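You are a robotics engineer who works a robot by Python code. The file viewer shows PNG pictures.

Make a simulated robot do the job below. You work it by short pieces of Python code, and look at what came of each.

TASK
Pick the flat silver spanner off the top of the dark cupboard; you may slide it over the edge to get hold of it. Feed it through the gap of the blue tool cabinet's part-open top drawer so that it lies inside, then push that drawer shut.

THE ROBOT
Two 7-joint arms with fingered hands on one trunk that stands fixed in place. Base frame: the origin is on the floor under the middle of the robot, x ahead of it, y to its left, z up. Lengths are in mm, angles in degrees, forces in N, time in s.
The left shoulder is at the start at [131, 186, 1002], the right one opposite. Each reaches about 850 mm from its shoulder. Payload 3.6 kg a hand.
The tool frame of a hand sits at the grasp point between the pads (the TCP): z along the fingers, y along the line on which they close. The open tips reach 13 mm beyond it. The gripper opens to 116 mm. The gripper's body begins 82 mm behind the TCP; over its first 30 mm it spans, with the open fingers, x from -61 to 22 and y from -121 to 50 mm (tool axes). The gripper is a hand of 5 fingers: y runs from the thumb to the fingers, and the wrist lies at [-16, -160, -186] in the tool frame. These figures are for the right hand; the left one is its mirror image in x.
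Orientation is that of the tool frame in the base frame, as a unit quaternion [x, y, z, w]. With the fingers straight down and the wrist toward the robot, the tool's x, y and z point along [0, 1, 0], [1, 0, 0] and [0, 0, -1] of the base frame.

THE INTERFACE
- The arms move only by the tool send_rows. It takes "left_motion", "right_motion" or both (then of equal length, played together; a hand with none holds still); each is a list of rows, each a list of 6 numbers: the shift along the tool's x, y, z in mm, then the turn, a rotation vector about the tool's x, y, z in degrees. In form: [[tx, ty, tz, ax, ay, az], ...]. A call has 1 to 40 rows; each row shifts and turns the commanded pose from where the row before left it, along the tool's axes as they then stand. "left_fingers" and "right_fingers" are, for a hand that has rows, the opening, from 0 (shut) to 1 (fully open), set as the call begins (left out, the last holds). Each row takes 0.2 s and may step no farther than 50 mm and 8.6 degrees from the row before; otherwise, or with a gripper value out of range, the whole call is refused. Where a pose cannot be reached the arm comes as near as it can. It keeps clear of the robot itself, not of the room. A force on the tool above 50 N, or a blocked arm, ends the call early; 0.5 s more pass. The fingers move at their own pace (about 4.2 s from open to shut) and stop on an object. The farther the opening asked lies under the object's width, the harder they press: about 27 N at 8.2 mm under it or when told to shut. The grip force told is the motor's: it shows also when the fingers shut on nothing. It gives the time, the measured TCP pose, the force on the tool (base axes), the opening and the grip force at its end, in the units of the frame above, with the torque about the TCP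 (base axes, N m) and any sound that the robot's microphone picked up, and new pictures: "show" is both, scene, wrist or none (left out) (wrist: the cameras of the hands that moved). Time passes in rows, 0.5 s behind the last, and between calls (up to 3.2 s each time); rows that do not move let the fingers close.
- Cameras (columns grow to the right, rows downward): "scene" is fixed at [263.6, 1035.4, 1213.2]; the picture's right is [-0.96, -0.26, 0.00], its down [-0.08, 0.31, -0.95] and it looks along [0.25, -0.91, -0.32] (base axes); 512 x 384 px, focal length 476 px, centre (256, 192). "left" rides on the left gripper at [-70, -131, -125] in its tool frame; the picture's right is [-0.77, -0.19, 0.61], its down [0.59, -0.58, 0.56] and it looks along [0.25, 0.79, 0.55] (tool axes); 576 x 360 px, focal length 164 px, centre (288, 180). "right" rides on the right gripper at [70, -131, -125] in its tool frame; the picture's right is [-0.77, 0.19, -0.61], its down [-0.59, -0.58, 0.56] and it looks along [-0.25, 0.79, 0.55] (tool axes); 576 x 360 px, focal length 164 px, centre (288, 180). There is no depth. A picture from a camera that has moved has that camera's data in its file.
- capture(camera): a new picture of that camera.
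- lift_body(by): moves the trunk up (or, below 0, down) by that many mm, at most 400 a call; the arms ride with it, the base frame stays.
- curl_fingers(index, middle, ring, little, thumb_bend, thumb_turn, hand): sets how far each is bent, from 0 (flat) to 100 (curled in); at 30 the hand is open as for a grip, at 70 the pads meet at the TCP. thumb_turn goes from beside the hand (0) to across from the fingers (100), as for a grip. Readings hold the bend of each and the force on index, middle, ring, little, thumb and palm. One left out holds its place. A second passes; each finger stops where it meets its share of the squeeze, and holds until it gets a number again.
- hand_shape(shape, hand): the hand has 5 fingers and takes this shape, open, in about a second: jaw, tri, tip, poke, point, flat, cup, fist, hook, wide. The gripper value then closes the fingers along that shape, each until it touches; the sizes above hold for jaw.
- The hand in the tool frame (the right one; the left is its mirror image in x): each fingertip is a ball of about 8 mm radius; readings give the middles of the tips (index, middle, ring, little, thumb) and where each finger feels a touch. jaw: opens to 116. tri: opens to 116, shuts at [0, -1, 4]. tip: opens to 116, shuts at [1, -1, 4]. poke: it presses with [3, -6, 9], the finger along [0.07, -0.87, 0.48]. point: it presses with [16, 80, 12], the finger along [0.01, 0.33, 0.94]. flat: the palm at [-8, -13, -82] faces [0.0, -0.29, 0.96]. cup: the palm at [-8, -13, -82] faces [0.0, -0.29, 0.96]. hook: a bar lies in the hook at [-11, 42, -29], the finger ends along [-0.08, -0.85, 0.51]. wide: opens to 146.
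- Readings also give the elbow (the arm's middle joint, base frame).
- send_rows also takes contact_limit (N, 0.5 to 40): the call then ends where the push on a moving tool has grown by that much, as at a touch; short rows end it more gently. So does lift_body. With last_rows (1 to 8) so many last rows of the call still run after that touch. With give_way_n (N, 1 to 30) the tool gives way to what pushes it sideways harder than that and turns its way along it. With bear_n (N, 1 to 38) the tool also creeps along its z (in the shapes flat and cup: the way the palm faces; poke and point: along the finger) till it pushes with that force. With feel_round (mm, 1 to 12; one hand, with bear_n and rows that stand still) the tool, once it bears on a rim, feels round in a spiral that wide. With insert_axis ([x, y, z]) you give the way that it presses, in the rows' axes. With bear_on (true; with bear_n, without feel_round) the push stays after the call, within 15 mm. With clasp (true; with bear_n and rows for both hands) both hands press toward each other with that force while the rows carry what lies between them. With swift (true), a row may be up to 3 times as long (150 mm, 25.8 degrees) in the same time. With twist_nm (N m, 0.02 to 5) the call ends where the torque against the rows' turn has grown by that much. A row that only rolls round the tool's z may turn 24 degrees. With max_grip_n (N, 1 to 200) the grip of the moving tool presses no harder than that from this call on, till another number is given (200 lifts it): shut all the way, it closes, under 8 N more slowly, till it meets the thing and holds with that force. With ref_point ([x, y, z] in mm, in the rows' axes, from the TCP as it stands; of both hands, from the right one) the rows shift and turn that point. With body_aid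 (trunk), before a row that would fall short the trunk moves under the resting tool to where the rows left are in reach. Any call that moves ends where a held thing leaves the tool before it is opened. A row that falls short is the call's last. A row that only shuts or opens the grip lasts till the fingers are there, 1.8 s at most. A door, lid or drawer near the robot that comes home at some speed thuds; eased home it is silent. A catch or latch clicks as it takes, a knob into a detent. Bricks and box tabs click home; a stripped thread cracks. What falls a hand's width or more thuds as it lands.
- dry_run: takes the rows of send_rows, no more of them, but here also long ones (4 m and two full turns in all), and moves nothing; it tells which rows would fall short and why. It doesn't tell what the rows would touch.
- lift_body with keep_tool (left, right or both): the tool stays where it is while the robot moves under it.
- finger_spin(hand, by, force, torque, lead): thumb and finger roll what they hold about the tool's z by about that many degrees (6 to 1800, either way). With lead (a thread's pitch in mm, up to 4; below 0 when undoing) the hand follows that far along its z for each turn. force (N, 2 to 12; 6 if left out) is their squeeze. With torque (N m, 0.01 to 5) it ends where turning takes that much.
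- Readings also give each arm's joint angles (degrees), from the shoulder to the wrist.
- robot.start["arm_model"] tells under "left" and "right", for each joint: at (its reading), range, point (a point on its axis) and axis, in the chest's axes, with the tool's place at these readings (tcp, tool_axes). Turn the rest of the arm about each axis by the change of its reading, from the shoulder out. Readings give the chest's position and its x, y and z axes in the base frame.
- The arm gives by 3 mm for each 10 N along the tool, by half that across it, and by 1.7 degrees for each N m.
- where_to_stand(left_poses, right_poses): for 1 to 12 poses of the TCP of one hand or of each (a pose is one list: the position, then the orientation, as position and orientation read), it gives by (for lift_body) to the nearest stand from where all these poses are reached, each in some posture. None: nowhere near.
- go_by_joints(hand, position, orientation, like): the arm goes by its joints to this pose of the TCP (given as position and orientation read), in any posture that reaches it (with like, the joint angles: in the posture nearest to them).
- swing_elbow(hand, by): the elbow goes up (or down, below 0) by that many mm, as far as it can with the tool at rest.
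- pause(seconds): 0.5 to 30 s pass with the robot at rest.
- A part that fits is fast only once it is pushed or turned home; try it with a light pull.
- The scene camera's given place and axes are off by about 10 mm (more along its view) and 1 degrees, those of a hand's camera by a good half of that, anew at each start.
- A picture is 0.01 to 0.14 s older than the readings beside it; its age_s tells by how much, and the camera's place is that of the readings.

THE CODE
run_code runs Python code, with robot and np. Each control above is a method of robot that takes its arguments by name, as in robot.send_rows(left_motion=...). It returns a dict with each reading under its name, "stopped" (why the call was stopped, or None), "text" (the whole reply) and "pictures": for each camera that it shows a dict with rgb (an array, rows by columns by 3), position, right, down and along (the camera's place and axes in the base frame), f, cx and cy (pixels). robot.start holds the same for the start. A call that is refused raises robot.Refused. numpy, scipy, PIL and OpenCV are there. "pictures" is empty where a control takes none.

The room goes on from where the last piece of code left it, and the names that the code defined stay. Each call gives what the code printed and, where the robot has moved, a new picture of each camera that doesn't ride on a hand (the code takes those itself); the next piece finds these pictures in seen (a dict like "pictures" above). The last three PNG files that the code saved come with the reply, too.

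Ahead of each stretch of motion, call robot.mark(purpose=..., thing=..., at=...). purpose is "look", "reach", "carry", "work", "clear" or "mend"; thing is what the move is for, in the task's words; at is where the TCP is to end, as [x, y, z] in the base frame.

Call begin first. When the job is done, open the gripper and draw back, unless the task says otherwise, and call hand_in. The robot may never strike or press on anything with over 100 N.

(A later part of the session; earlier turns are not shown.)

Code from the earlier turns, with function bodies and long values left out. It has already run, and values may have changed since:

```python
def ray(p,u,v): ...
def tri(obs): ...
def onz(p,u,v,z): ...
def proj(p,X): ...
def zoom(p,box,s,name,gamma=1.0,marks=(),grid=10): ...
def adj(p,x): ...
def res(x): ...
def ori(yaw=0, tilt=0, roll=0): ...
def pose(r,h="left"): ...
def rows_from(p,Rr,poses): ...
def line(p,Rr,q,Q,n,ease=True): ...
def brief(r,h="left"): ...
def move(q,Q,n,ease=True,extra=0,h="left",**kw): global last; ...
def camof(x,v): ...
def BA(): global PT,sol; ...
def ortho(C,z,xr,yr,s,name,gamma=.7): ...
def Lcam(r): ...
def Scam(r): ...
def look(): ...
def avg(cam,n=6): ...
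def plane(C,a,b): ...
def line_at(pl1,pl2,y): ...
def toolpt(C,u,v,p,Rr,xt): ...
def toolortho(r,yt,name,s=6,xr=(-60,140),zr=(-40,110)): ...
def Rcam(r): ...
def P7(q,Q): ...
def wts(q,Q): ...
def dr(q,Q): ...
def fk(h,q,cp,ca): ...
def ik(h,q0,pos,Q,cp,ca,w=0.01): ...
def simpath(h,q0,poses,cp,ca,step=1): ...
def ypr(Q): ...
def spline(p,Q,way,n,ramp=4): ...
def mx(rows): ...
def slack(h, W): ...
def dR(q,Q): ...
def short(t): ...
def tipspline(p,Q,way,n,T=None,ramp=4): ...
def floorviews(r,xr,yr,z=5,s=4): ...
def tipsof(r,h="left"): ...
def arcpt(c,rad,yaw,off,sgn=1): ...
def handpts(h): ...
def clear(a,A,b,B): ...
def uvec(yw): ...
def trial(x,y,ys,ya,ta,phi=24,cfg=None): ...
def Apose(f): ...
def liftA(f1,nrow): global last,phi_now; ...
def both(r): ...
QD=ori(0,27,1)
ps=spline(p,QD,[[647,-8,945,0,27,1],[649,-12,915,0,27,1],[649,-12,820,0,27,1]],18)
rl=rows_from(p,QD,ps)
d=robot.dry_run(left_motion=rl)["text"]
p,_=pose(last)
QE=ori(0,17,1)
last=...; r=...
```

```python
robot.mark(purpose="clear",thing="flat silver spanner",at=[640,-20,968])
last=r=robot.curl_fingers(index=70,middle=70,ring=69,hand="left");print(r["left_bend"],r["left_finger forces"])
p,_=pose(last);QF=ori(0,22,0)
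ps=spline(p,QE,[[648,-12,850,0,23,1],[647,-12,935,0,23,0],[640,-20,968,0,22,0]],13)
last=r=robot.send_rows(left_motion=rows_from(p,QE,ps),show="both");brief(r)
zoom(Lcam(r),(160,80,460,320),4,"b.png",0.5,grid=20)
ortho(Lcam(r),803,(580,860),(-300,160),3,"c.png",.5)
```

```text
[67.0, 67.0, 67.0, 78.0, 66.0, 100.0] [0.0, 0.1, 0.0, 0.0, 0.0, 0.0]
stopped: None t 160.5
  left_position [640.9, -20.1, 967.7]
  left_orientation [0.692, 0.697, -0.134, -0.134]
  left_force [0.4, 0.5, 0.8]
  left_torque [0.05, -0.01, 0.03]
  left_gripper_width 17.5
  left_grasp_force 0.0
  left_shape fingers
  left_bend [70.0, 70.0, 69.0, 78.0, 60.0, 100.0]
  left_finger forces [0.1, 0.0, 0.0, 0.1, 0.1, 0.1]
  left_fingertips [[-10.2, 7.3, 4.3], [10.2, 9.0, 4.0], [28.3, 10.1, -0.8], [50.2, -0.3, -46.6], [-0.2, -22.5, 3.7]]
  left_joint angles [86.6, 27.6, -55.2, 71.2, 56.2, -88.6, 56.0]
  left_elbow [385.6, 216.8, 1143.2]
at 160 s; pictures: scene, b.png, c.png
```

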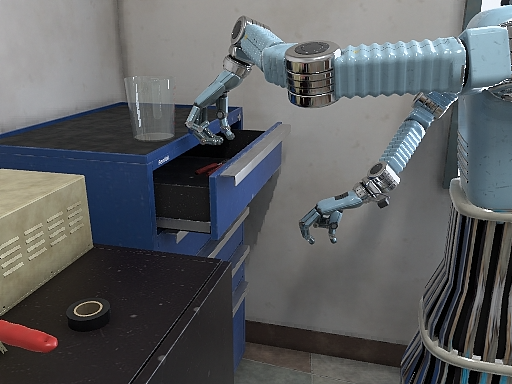

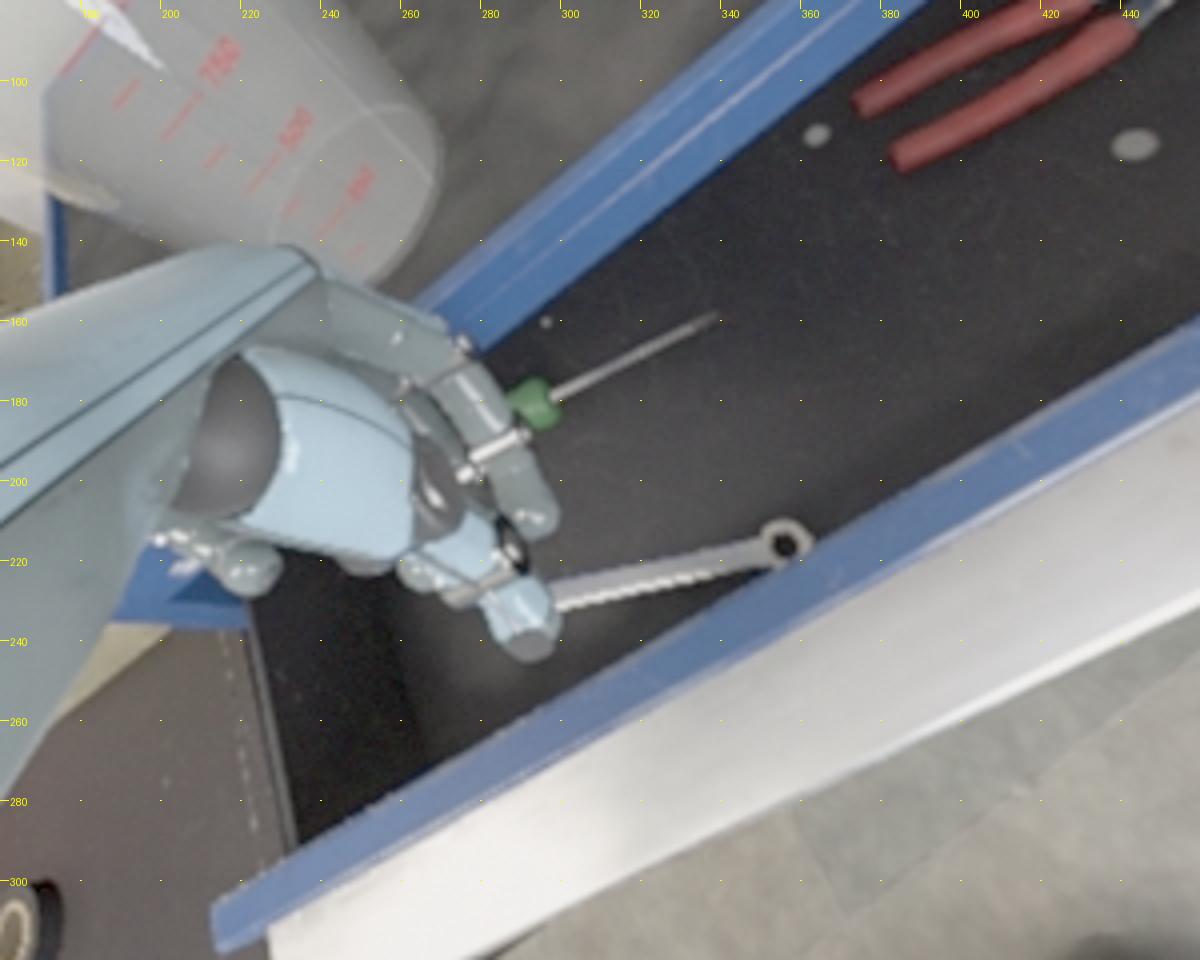

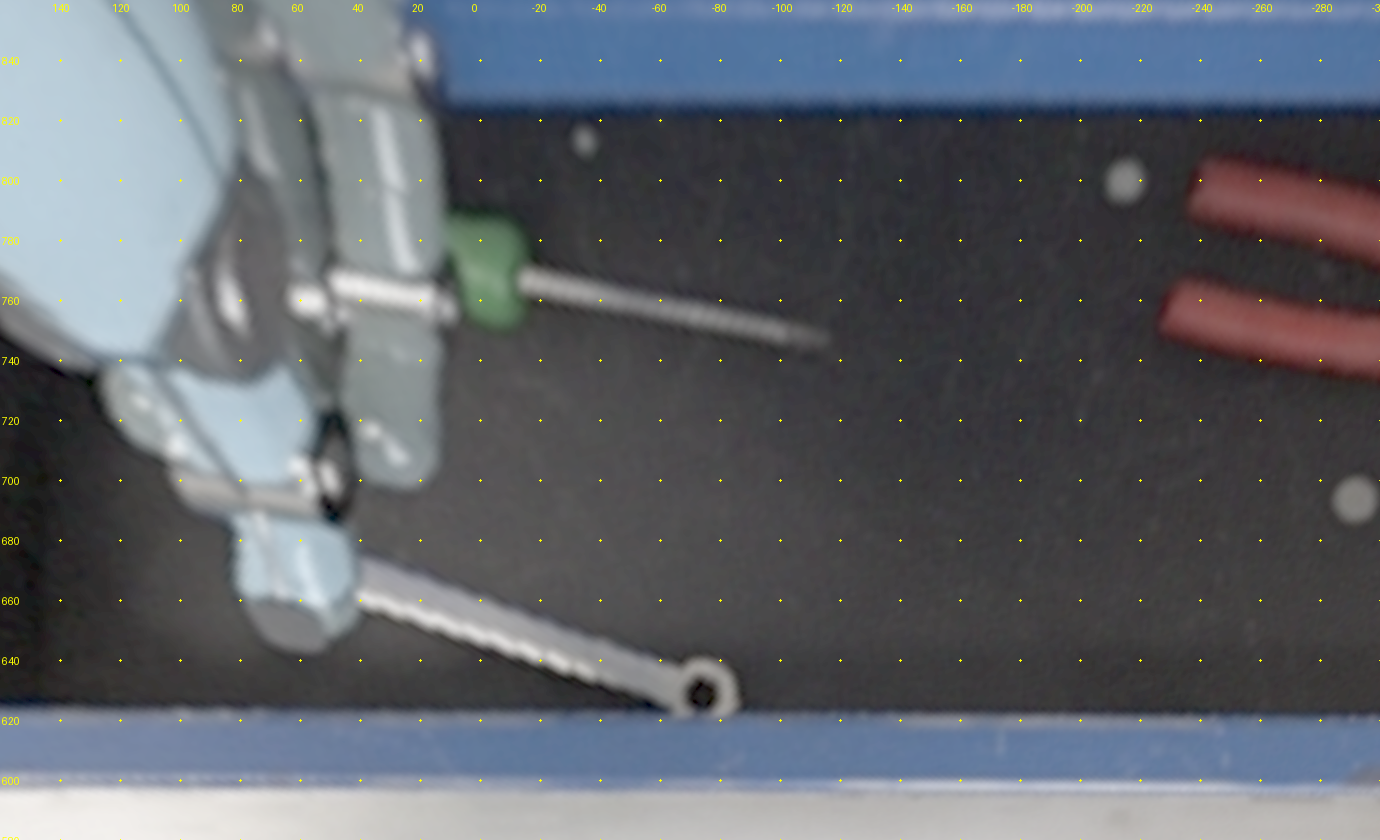

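```python
p,_=pose(last);QP=ori(0,-31,0)
ps=spline(p,QF,[[560,-45,972,0,2,0],[505,-70,940,0,-20,0],[500,-80,890,0,-31,0],[514,-80,877,0,-31,0]],17)
push=line(*ps[-1],[645,-80,877],QP,16)
rl=rows_from(p,QF,ps);rp=rows_from(*ps[-1],push)
d=robot.dry_run(left_motion=rl+rp+rows_from(*push[-1],[([680,-80,877],QP)]))["text"];print(d[:200],mx(rl),mx(rp))
if d.startswith("every"):
    robot.mark(purpose="reach",thing="top drawer",at=[514,-80,877])
    last=r=robot.send_rows(left_motion=rl,show="both");print(r["stopped"],r["left_position"],r["left_force"],r["left_elbow"])
    zoom(Scam(r),(130,80,350,260),5,"b.png",0.7,grid=20)
    if r["stopped"] is None and np.linalg.norm(r["left_force"])<3:
        robot.mark(purpose="work",thing="top drawer",at=[668,-80,877])
        last=r=robot.send_rows(left_motion=rp,show="both");brief(r)
        zoom(Scam(r),(130,80,350,260),5,"c.png",0.7,grid=20)
```

```text
every row is in reach
left fingertips at the last pose, as now bent (base frame): [[689.0, -89.0, 878.0], [690.0, -71.0, 879.0], [688.0, -52.0, 883.0], [656.0, -30.0, 917.0], [662.0, -80.0, 862.0]] (np.float64(19.1), np.float64(4.8)) (np.float64(12.8), np.float64(0.0))
None [513.3, -81.0, 877.2] [0.4, 0.4, 0.0] [361.9, 198.1, 1039.3]
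stopped: None t 168.0
  left_position [643.8, -81.6, 879.7]
  left_orientation [0.681, 0.681, 0.19, 0.189]
  left_force [-3.1, -0.3, -1.2]
  left_torque [0.01, -0.07, 0.0]
  left_gripper_width 17.5
  left_grasp_force 1.2
  left_shape fingers
  left_bend [70.0, 70.0, 69.0, 77.0, 60.0, 100.0]
  left_finger forces [0.0, 2.8, 0.0, 0.0, 0.0, 0.0]
  left_fingertips [[-10.2, 7.3, 4.3], [9.8, 7.1, 4.9], [28.3, 10.1, -0.8], [51.2, -0.5, -46.3], [-0.2, -22.5, 3.7]]
  left_touch [None, [8.8, 52.5, -21.7], None, None, None]
  left_joint angles [77.6, 20.9, -91.9, 88.6, -8.5, -84.2, 109.8]
  left_elbow [373.8, 199.4, 1065.5]
at 168 s; pictures: scene, b.png, c.png
```

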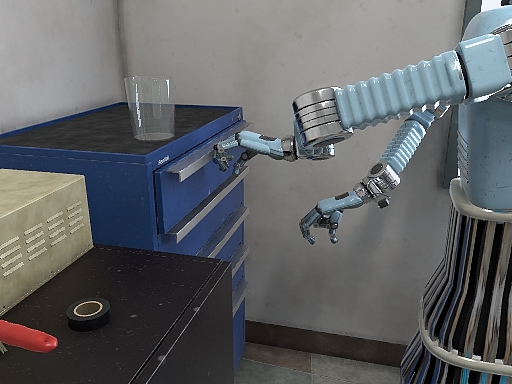

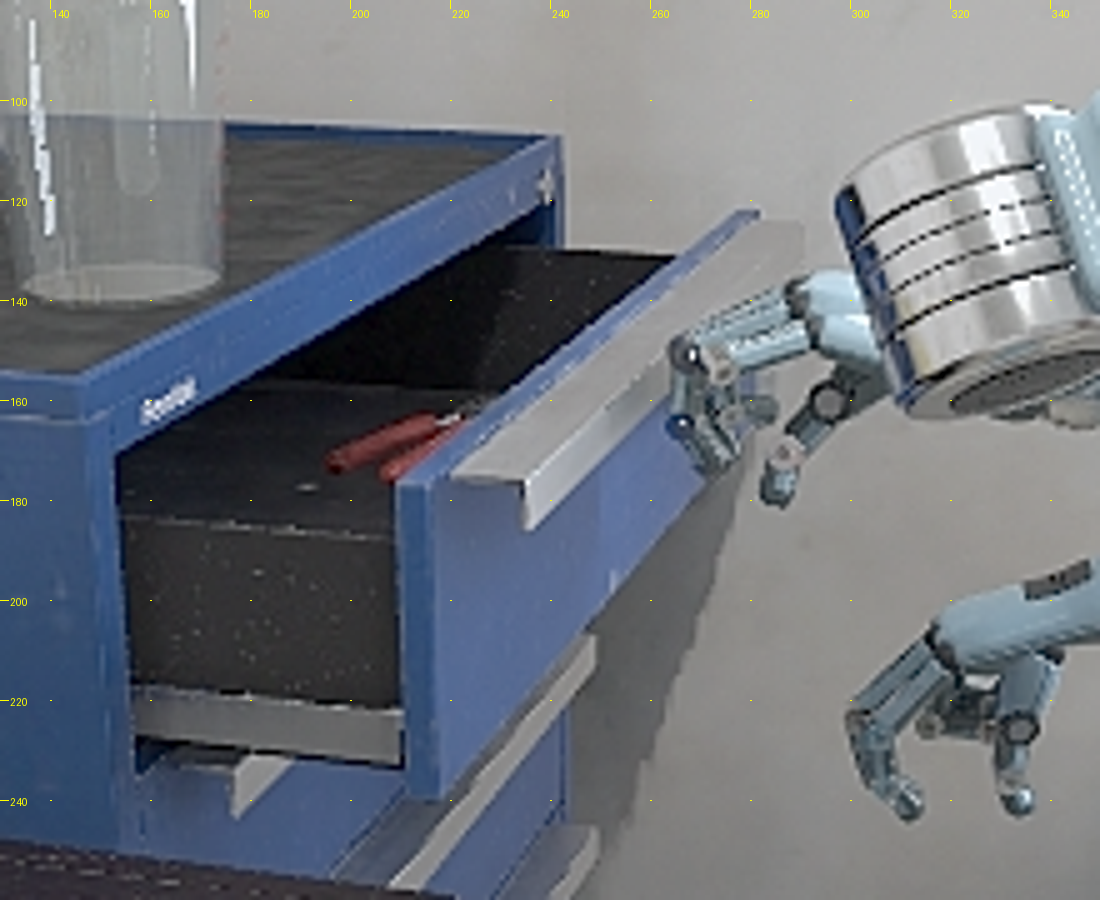

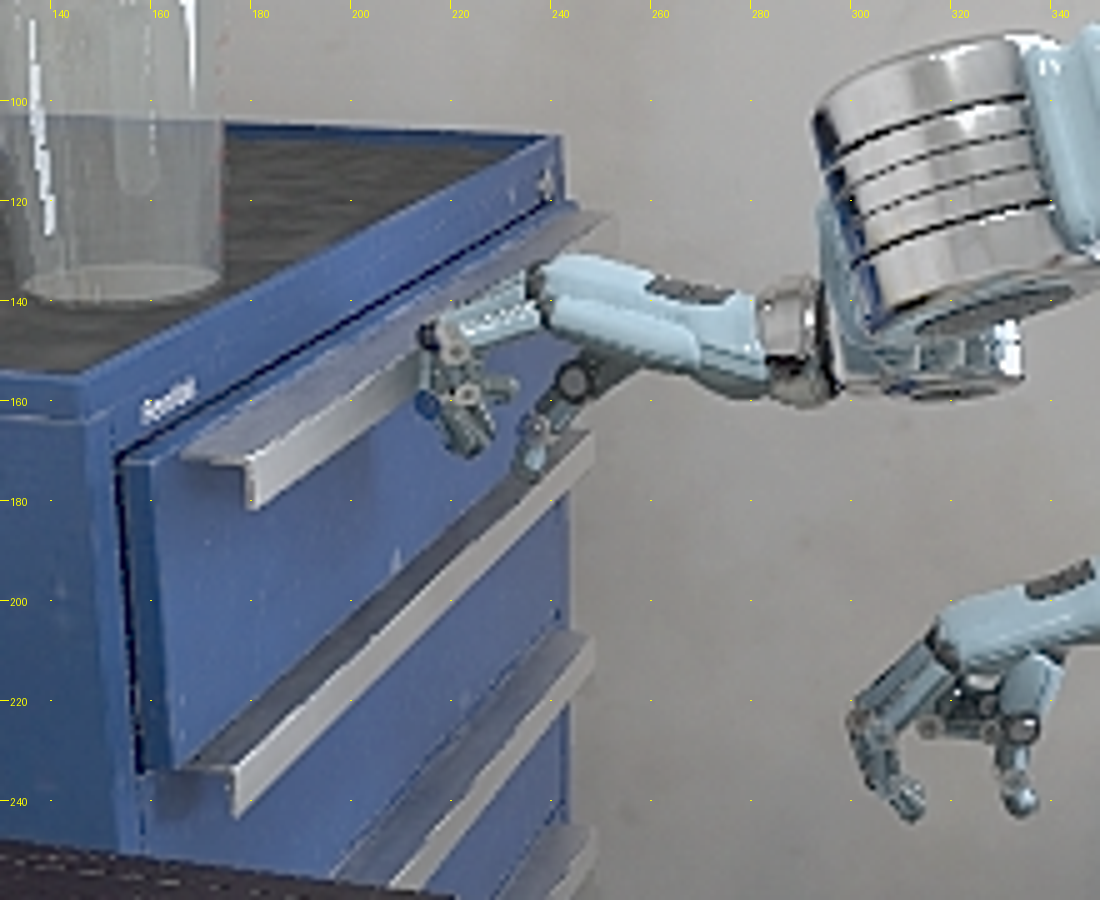

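```python
p,_=pose(last)
last=r=robot.send_rows(left_motion=rows_from(p,QP,line(p,QP,p+[27,0,0],QP,10,ease=False)),contact_limit=8,show="both");brief(r)
print([l for l in r["text"].split("\n") if not l.startswith(("left_","right_"))])
zoom(Scam(r),(130,90,270,260),7,"c.png",0.6,grid=20)
zoom(Lcam(r),(0,0,576,360),2,"b.png",0.7,grid=50)
```

```text
stopped: stopped in row 9 (left hand): the force on the tool changed by as much as was asked; the commanded pose now lies on the row's line, as far along as the tool got t 170.2
  left_position [660.4, -79.3, 879.0]
  left_orientation [0.678, 0.684, 0.19, 0.19]
  left_force [-5.6, -0.5, -0.4]
  left_torque [0.01, -0.17, 0.05]
  left_gripper_width 17.5
  left_grasp_force 2.9
  left_shape fingers
  left_bend [70.0, 70.0, 69.0, 77.0, 60.0, 100.0]
  left_finger forces [0.1, 5.9, 0.0, 0.0, 0.0, 0.1]
  left_fingertips [[-10.2, 7.3, 4.3], [9.1, 7.7, 6.2], [28.3, 10.1, -0.8], [51.2, -0.5, -46.3], [-0.2, -22.5, 3.7]]
  left_touch [None, [7.1, 44.6, -7.5], None, None, None]
  left_joint angles [78.2, 20.3, -91.9, 84.9, -7.8, -81.2, 110.4]
  left_elbow [373.5, 196.4, 1069.8]
['clock: 170.2', "left joints allow a turn about the tool's z of: [120.0, -60.0]", 'trunk travel left (down, up): [-350.0, 412.0]', 'chest position: [34.2, 0.0, 1157.6]', 'chest axes: [[0.9933, 0.0002, -0.1154], [-0.0001, 1.0, 0.0001], [0.1154, -0.0001, 0.9933]]', 'heard: click', "stopped in row 9 (left hand): the force on the tool changed by as much as was asked; the commanded pose now lies on the row's line, as far along as the tool got"]
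at 170 s; pictures: scene, c.png, b.png
```

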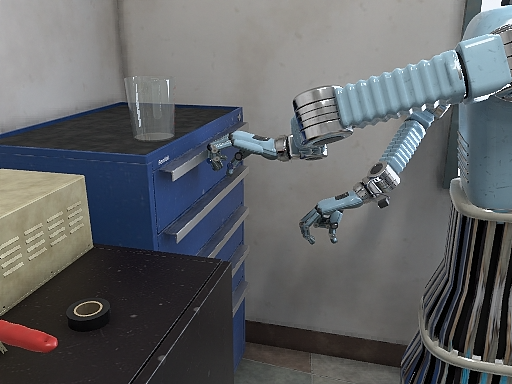

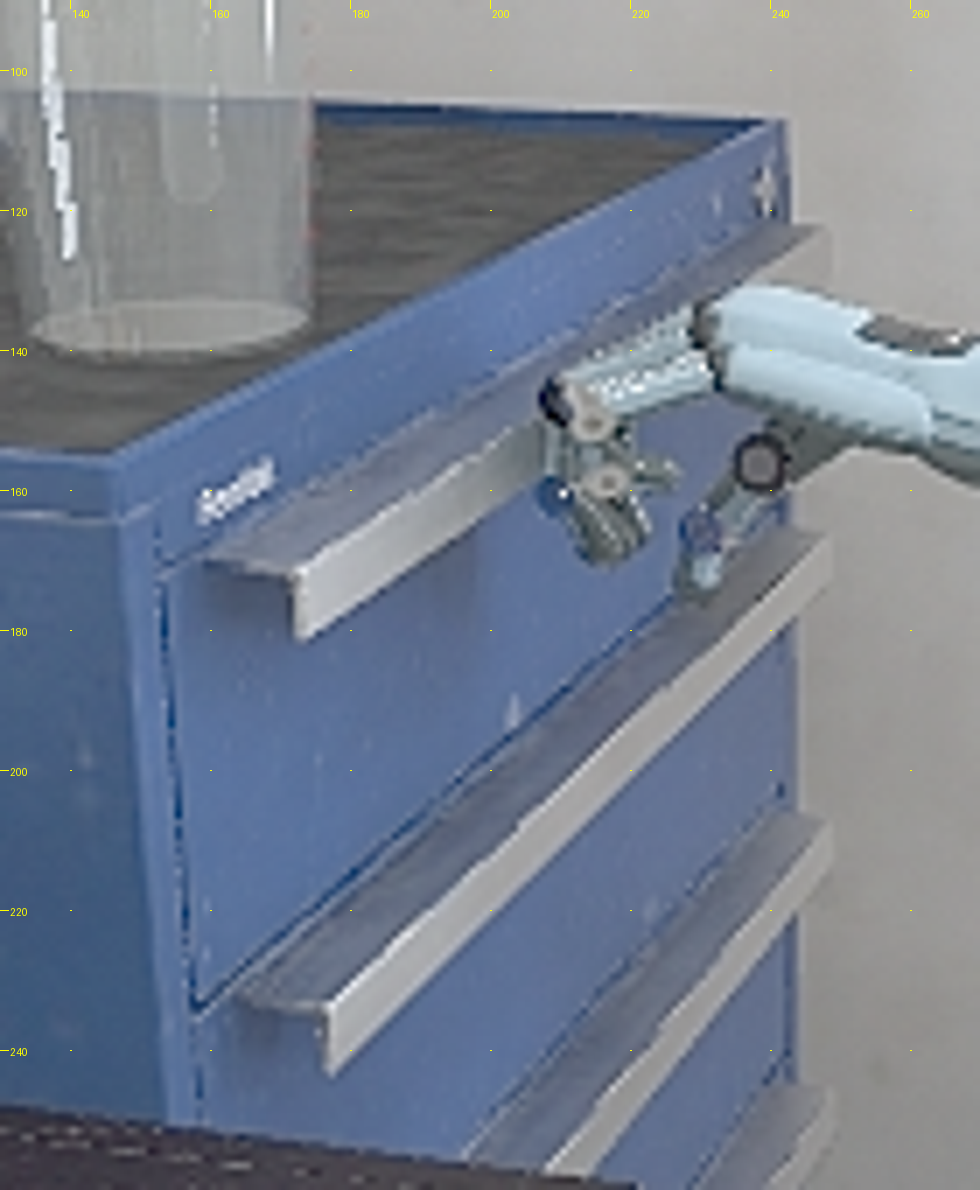

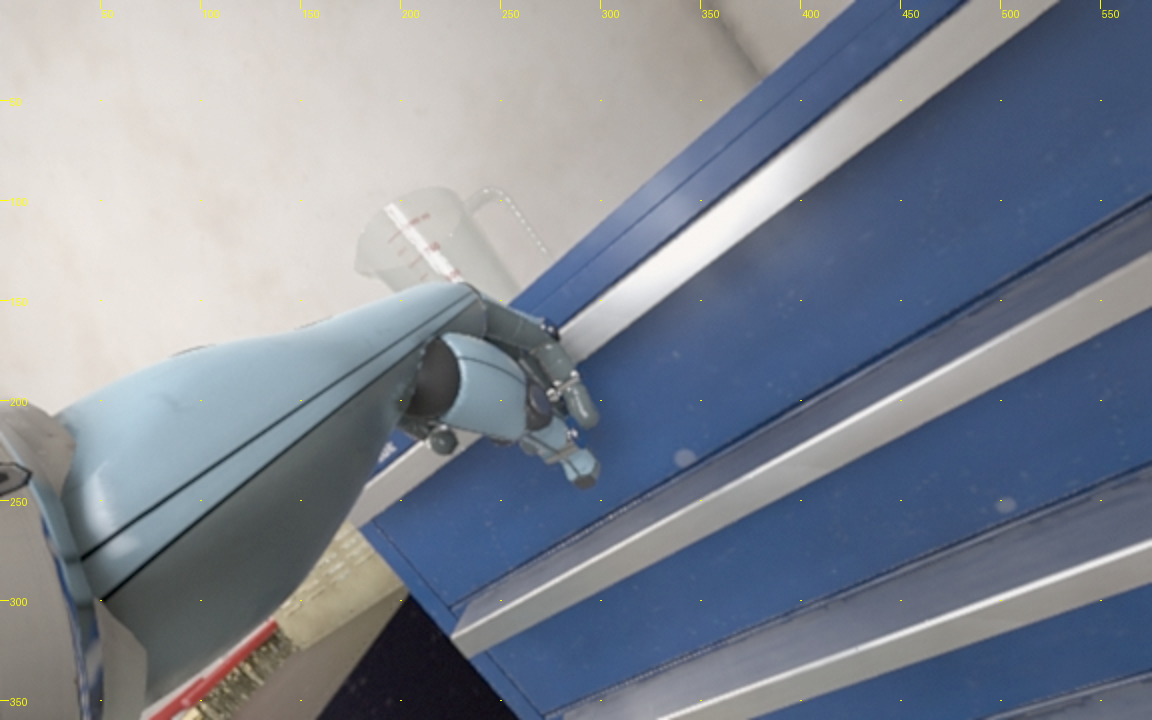

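```python
print(last["text"])
p,Q=pose(last,"left")
print(p)
tgt=np.array([490.,-40.,880.])
poses=line(p,Q,tgt,Q,10)
rows=rows_from(p,Q,poses)
print(np.round(rows,1))
d=robot.dry_run(left_motion=rows)
print(d["text"])
```

```text
clock: 170.2
left_position: [660.4, -79.3, 879.0]
left_orientation: [0.678, 0.684, 0.19, 0.19]
left_force: [-5.6, -0.5, -0.4]
left_torque: [0.01, -0.17, 0.05]
left_gripper_width: 17.5
left_grasp_force: 2.9
left_shape: fingers
left_bend: [70.0, 70.0, 69.0, 77.0, 60.0, 100.0]
left_finger forces: [0.1, 5.9, 0.0, 0.0, 0.0, 0.1]
left_fingertips: [[-10.2, 7.3, 4.3], [9.1, 7.7, 6.2], [28.3, 10.1, -0.8], [51.2, -0.5, -46.3], [-0.2, -22.5, 3.7]]
left_touch: [-, [7.1, 44.6, -7.5], -, -, -]
left_joint angles: [78.2, 20.3, -91.9, 84.9, -7.8, -81.2, 110.4]
left_elbow: [373.5, 196.4, 1069.8]
right_position: [410.7, -231.3, 637.3]
right_orientation: [0.629, 0.778, 0.003, 0.002]
right_force: [-0.2, 0.5, 0.5]
right_torque: [-0.03, -0.03, 0.0]
right_gripper_width: 45.8
right_grasp_force: 0.0
right_shape: tri
right_bend: [54.0, 54.0, 95.0, 96.0, 54.0, 100.0]
right_finger forces: [0.1, 0.0, 0.0, 0.0, 0.0, 0.0]
right_fingertips: [[9.7, 29.6, 4.3], [-10.0, 30.7, 3.9], [-25.3, -26.6, -51.9], [-36.4, -28.5, -60.8], [-0.3, -32.2, 4.8]]
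right_joint angles: [21.3, 66.5, -71.3, 109.6, 152.8, 38.1, -80.6]
right_elbow: [137.4, -462.4, 1016.0]
left joints allow a turn about the tool's z of: [120.0, -60.0]
trunk travel left (down, up): [-350.0, 412.0]
chest position: [34.2, 0.0, 1157.6]
chest axes: [[0.9933, 0.0002, -0.1154], [-0.0001, 1.0, 0.0001], [0.1154, -0.0001, 0.9933]]
heard: click
stopped in row 9 (left hand): the force on the tool changed by as much as was asked; the commanded pose now lies on the row's line, as far along as the tool got
[660.4 -79.3 879. ]
[[  1.   -3.5  -2.2   0.    0.    0. ]
 [  2.9 -10.3  -6.3   0.    0.    0. ]
 [  4.5 -16.   -9.8   0.    0.    0. ]
 [  5.7 -20.2 -12.4   0.    0.    0. ]
 [  6.3 -22.4 -13.7   0.    0.    0. ]
 [  6.3 -22.4 -13.7   0.    0.    0. ]
 [  5.7 -20.2 -12.4   0.    0.    0. ]
 [  4.5 -16.   -9.8   0.    0.    0. ]
 [  2.9 -10.3  -6.3   0.    0.    0. ]
 [  1.   -3.5  -2.2   0.    0.    0. ]]
every row is in reach
left fingertips at the last pose, as now bent (base frame): [[501.0, -49.0, 880.0], [502.0, -31.0, 879.0], [501.0, -12.0, 884.0], [469.0, 11.0, 919.0], [475.0, -40.0, 864.0]]
at 170 s; pictures: scene
```

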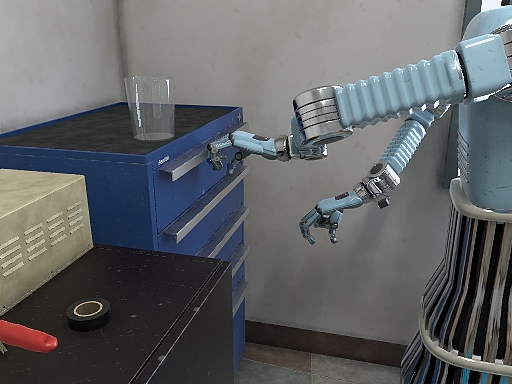

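```python
robot.mark(purpose="clear",thing="top drawer",at=[490,-40,880])
r=robot.send_rows(left_motion=rows); last=r
print(r["stopped"], r["left_position"], r["left_force"], r.get("heard"))
if r["stopped"] is None:
    r=robot.hand_shape(shape="jaw",hand="left"); last=r
    print(r["text"])
rs=robot.capture(camera="scene")
zoom(Scam(rs),(130,90,270,260),7,"c.png",0.6,grid=20)
rl=robot.capture(camera="left")
from PIL import Image
Image.fromarray(rl["pictures"]["left"]["rgb"]).resize((1152,720),Image.LANCZOS).save("l.png")
```

```text
None [492.7, -40.0, 877.5] [-0.2, 0.6, -0.1] None
clock: 173.6
left_position: [493.0, -39.9, 877.5]
left_orientation: [0.68, 0.683, 0.189, 0.188]
left_force: [0.2, 0.6, -0.6]
left_torque: [0.01, -0.01, 0.01]
left_gripper_width: 106.0
left_grasp_force: 0.0
left_shape: jaw
left_bend: [31.0, 31.0, 35.0, 33.0, 37.0, 98.0]
left_finger forces: [0.0, 0.0, 0.1, 0.0, 0.0, 0.0]
left_fingertips: [[-7.3, 64.1, 5.3], [9.6, 64.0, 4.5], [27.9, 59.6, 2.1], [48.6, 63.6, -16.8], [-1.2, -63.4, 3.8]]
left_joint angles: [70.9, 25.5, -98.2, 120.1, -17.2, -112.0, 108.7]
left_elbow: [357.8, 236.6, 1035.5]
right_position: [410.7, -231.5, 636.9]
right_orientation: [0.63, 0.777, 0.002, 0.001]
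right_force: [-0.5, -0.2, 0.2]
right_torque: [0.0, 0.0, -0.01]
right_gripper_width: 45.8
right_grasp_force: 0.1
right_shape: tri
right_bend: [54.0, 54.0, 95.0, 96.0, 54.0, 100.0]
right_finger forces: [0.0, 0.0, 0.0, 0.1, 0.1, 0.1]
right_fingertips: [[9.7, 29.6, 4.3], [-10.0, 30.7, 3.9], [-25.3, -26.6, -51.9], [-36.4, -28.5, -60.8], [-0.3, -32.2, 4.8]]
right_joint angles: [21.3, 66.4, -71.3, 109.4, 152.7, 38.1, -80.5]
right_elbow: [137.4, -462.4, 1016.0]
trunk travel left (down, up): [-350.0, 412.0]
chest position: [34.9, 0.3, 1157.6]
chest axes: [[0.9933, 0.0, -0.1154], [0.0, 1.0, 0.0003], [0.1154, -0.0002, 0.9933]]
at 174 s; pictures: scene, c.png, l.png
```

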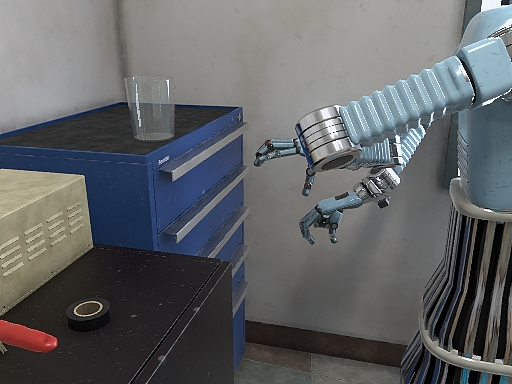

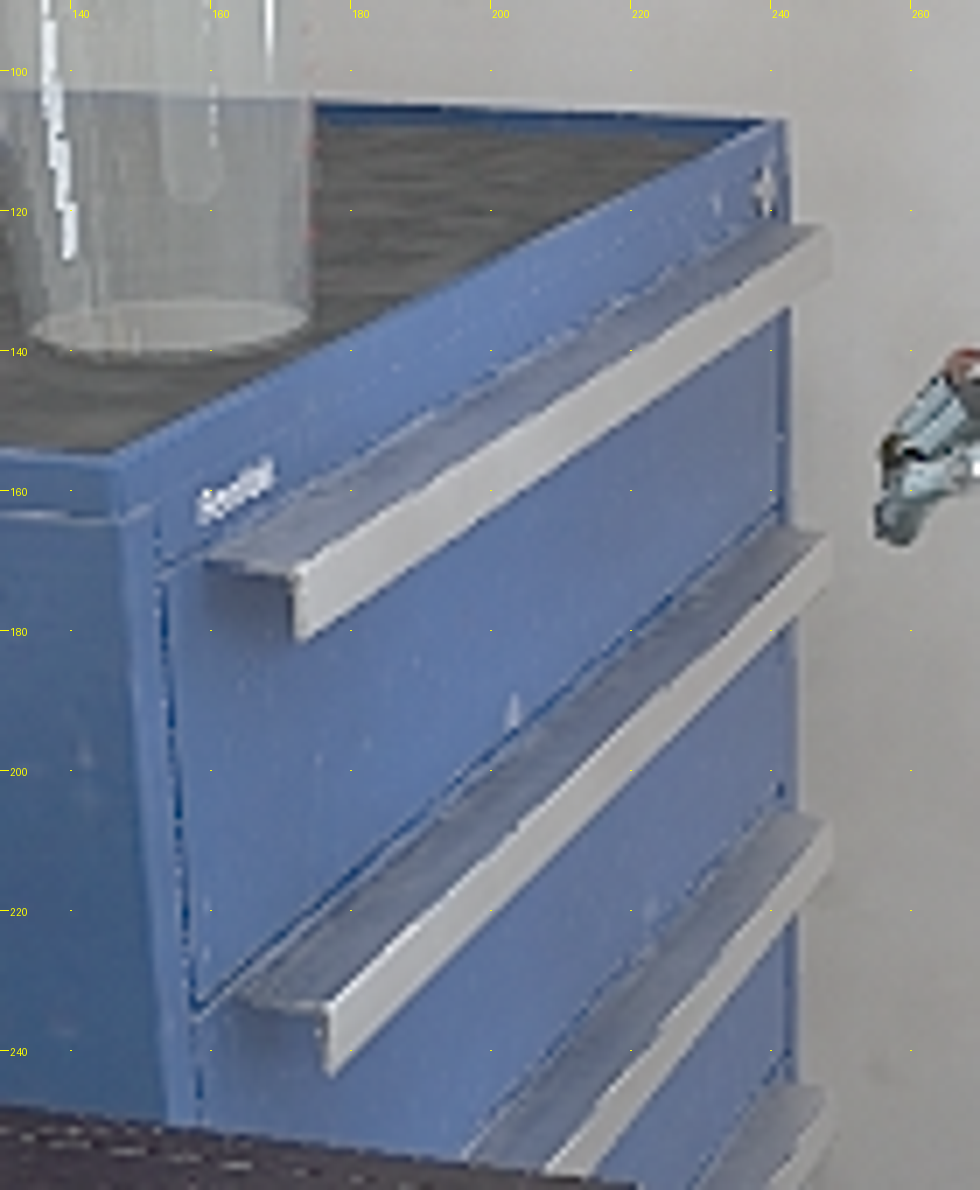

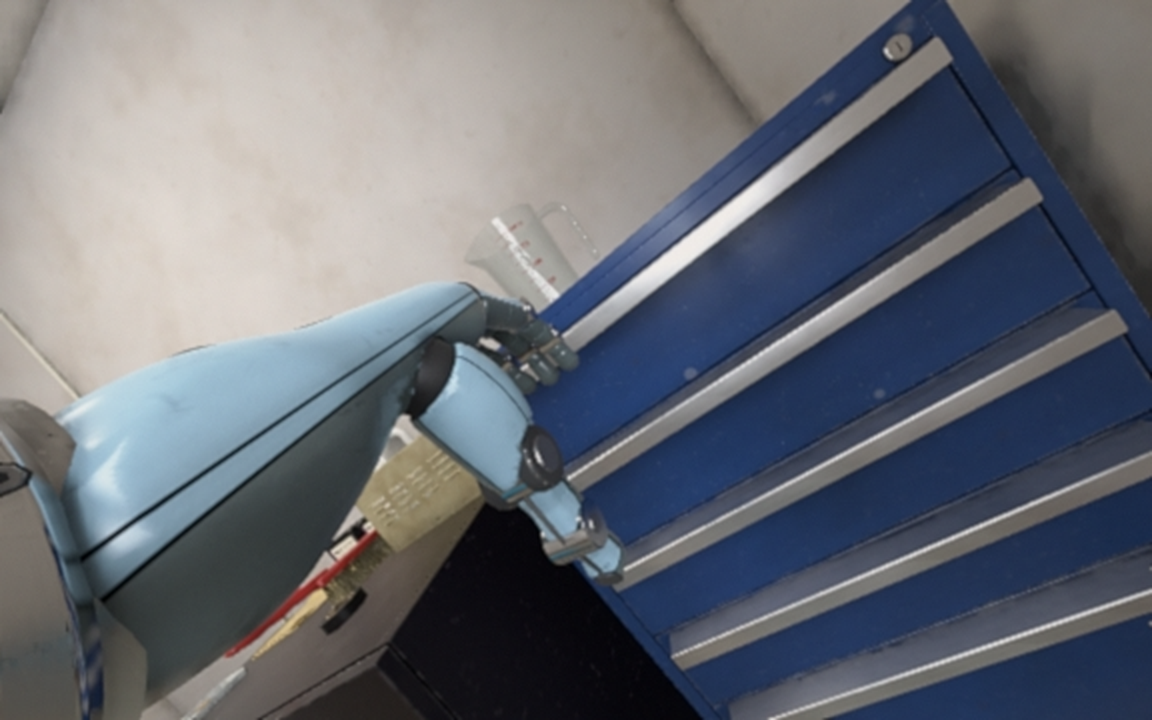

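Request:
hand_in()

```text
Handed in.
```

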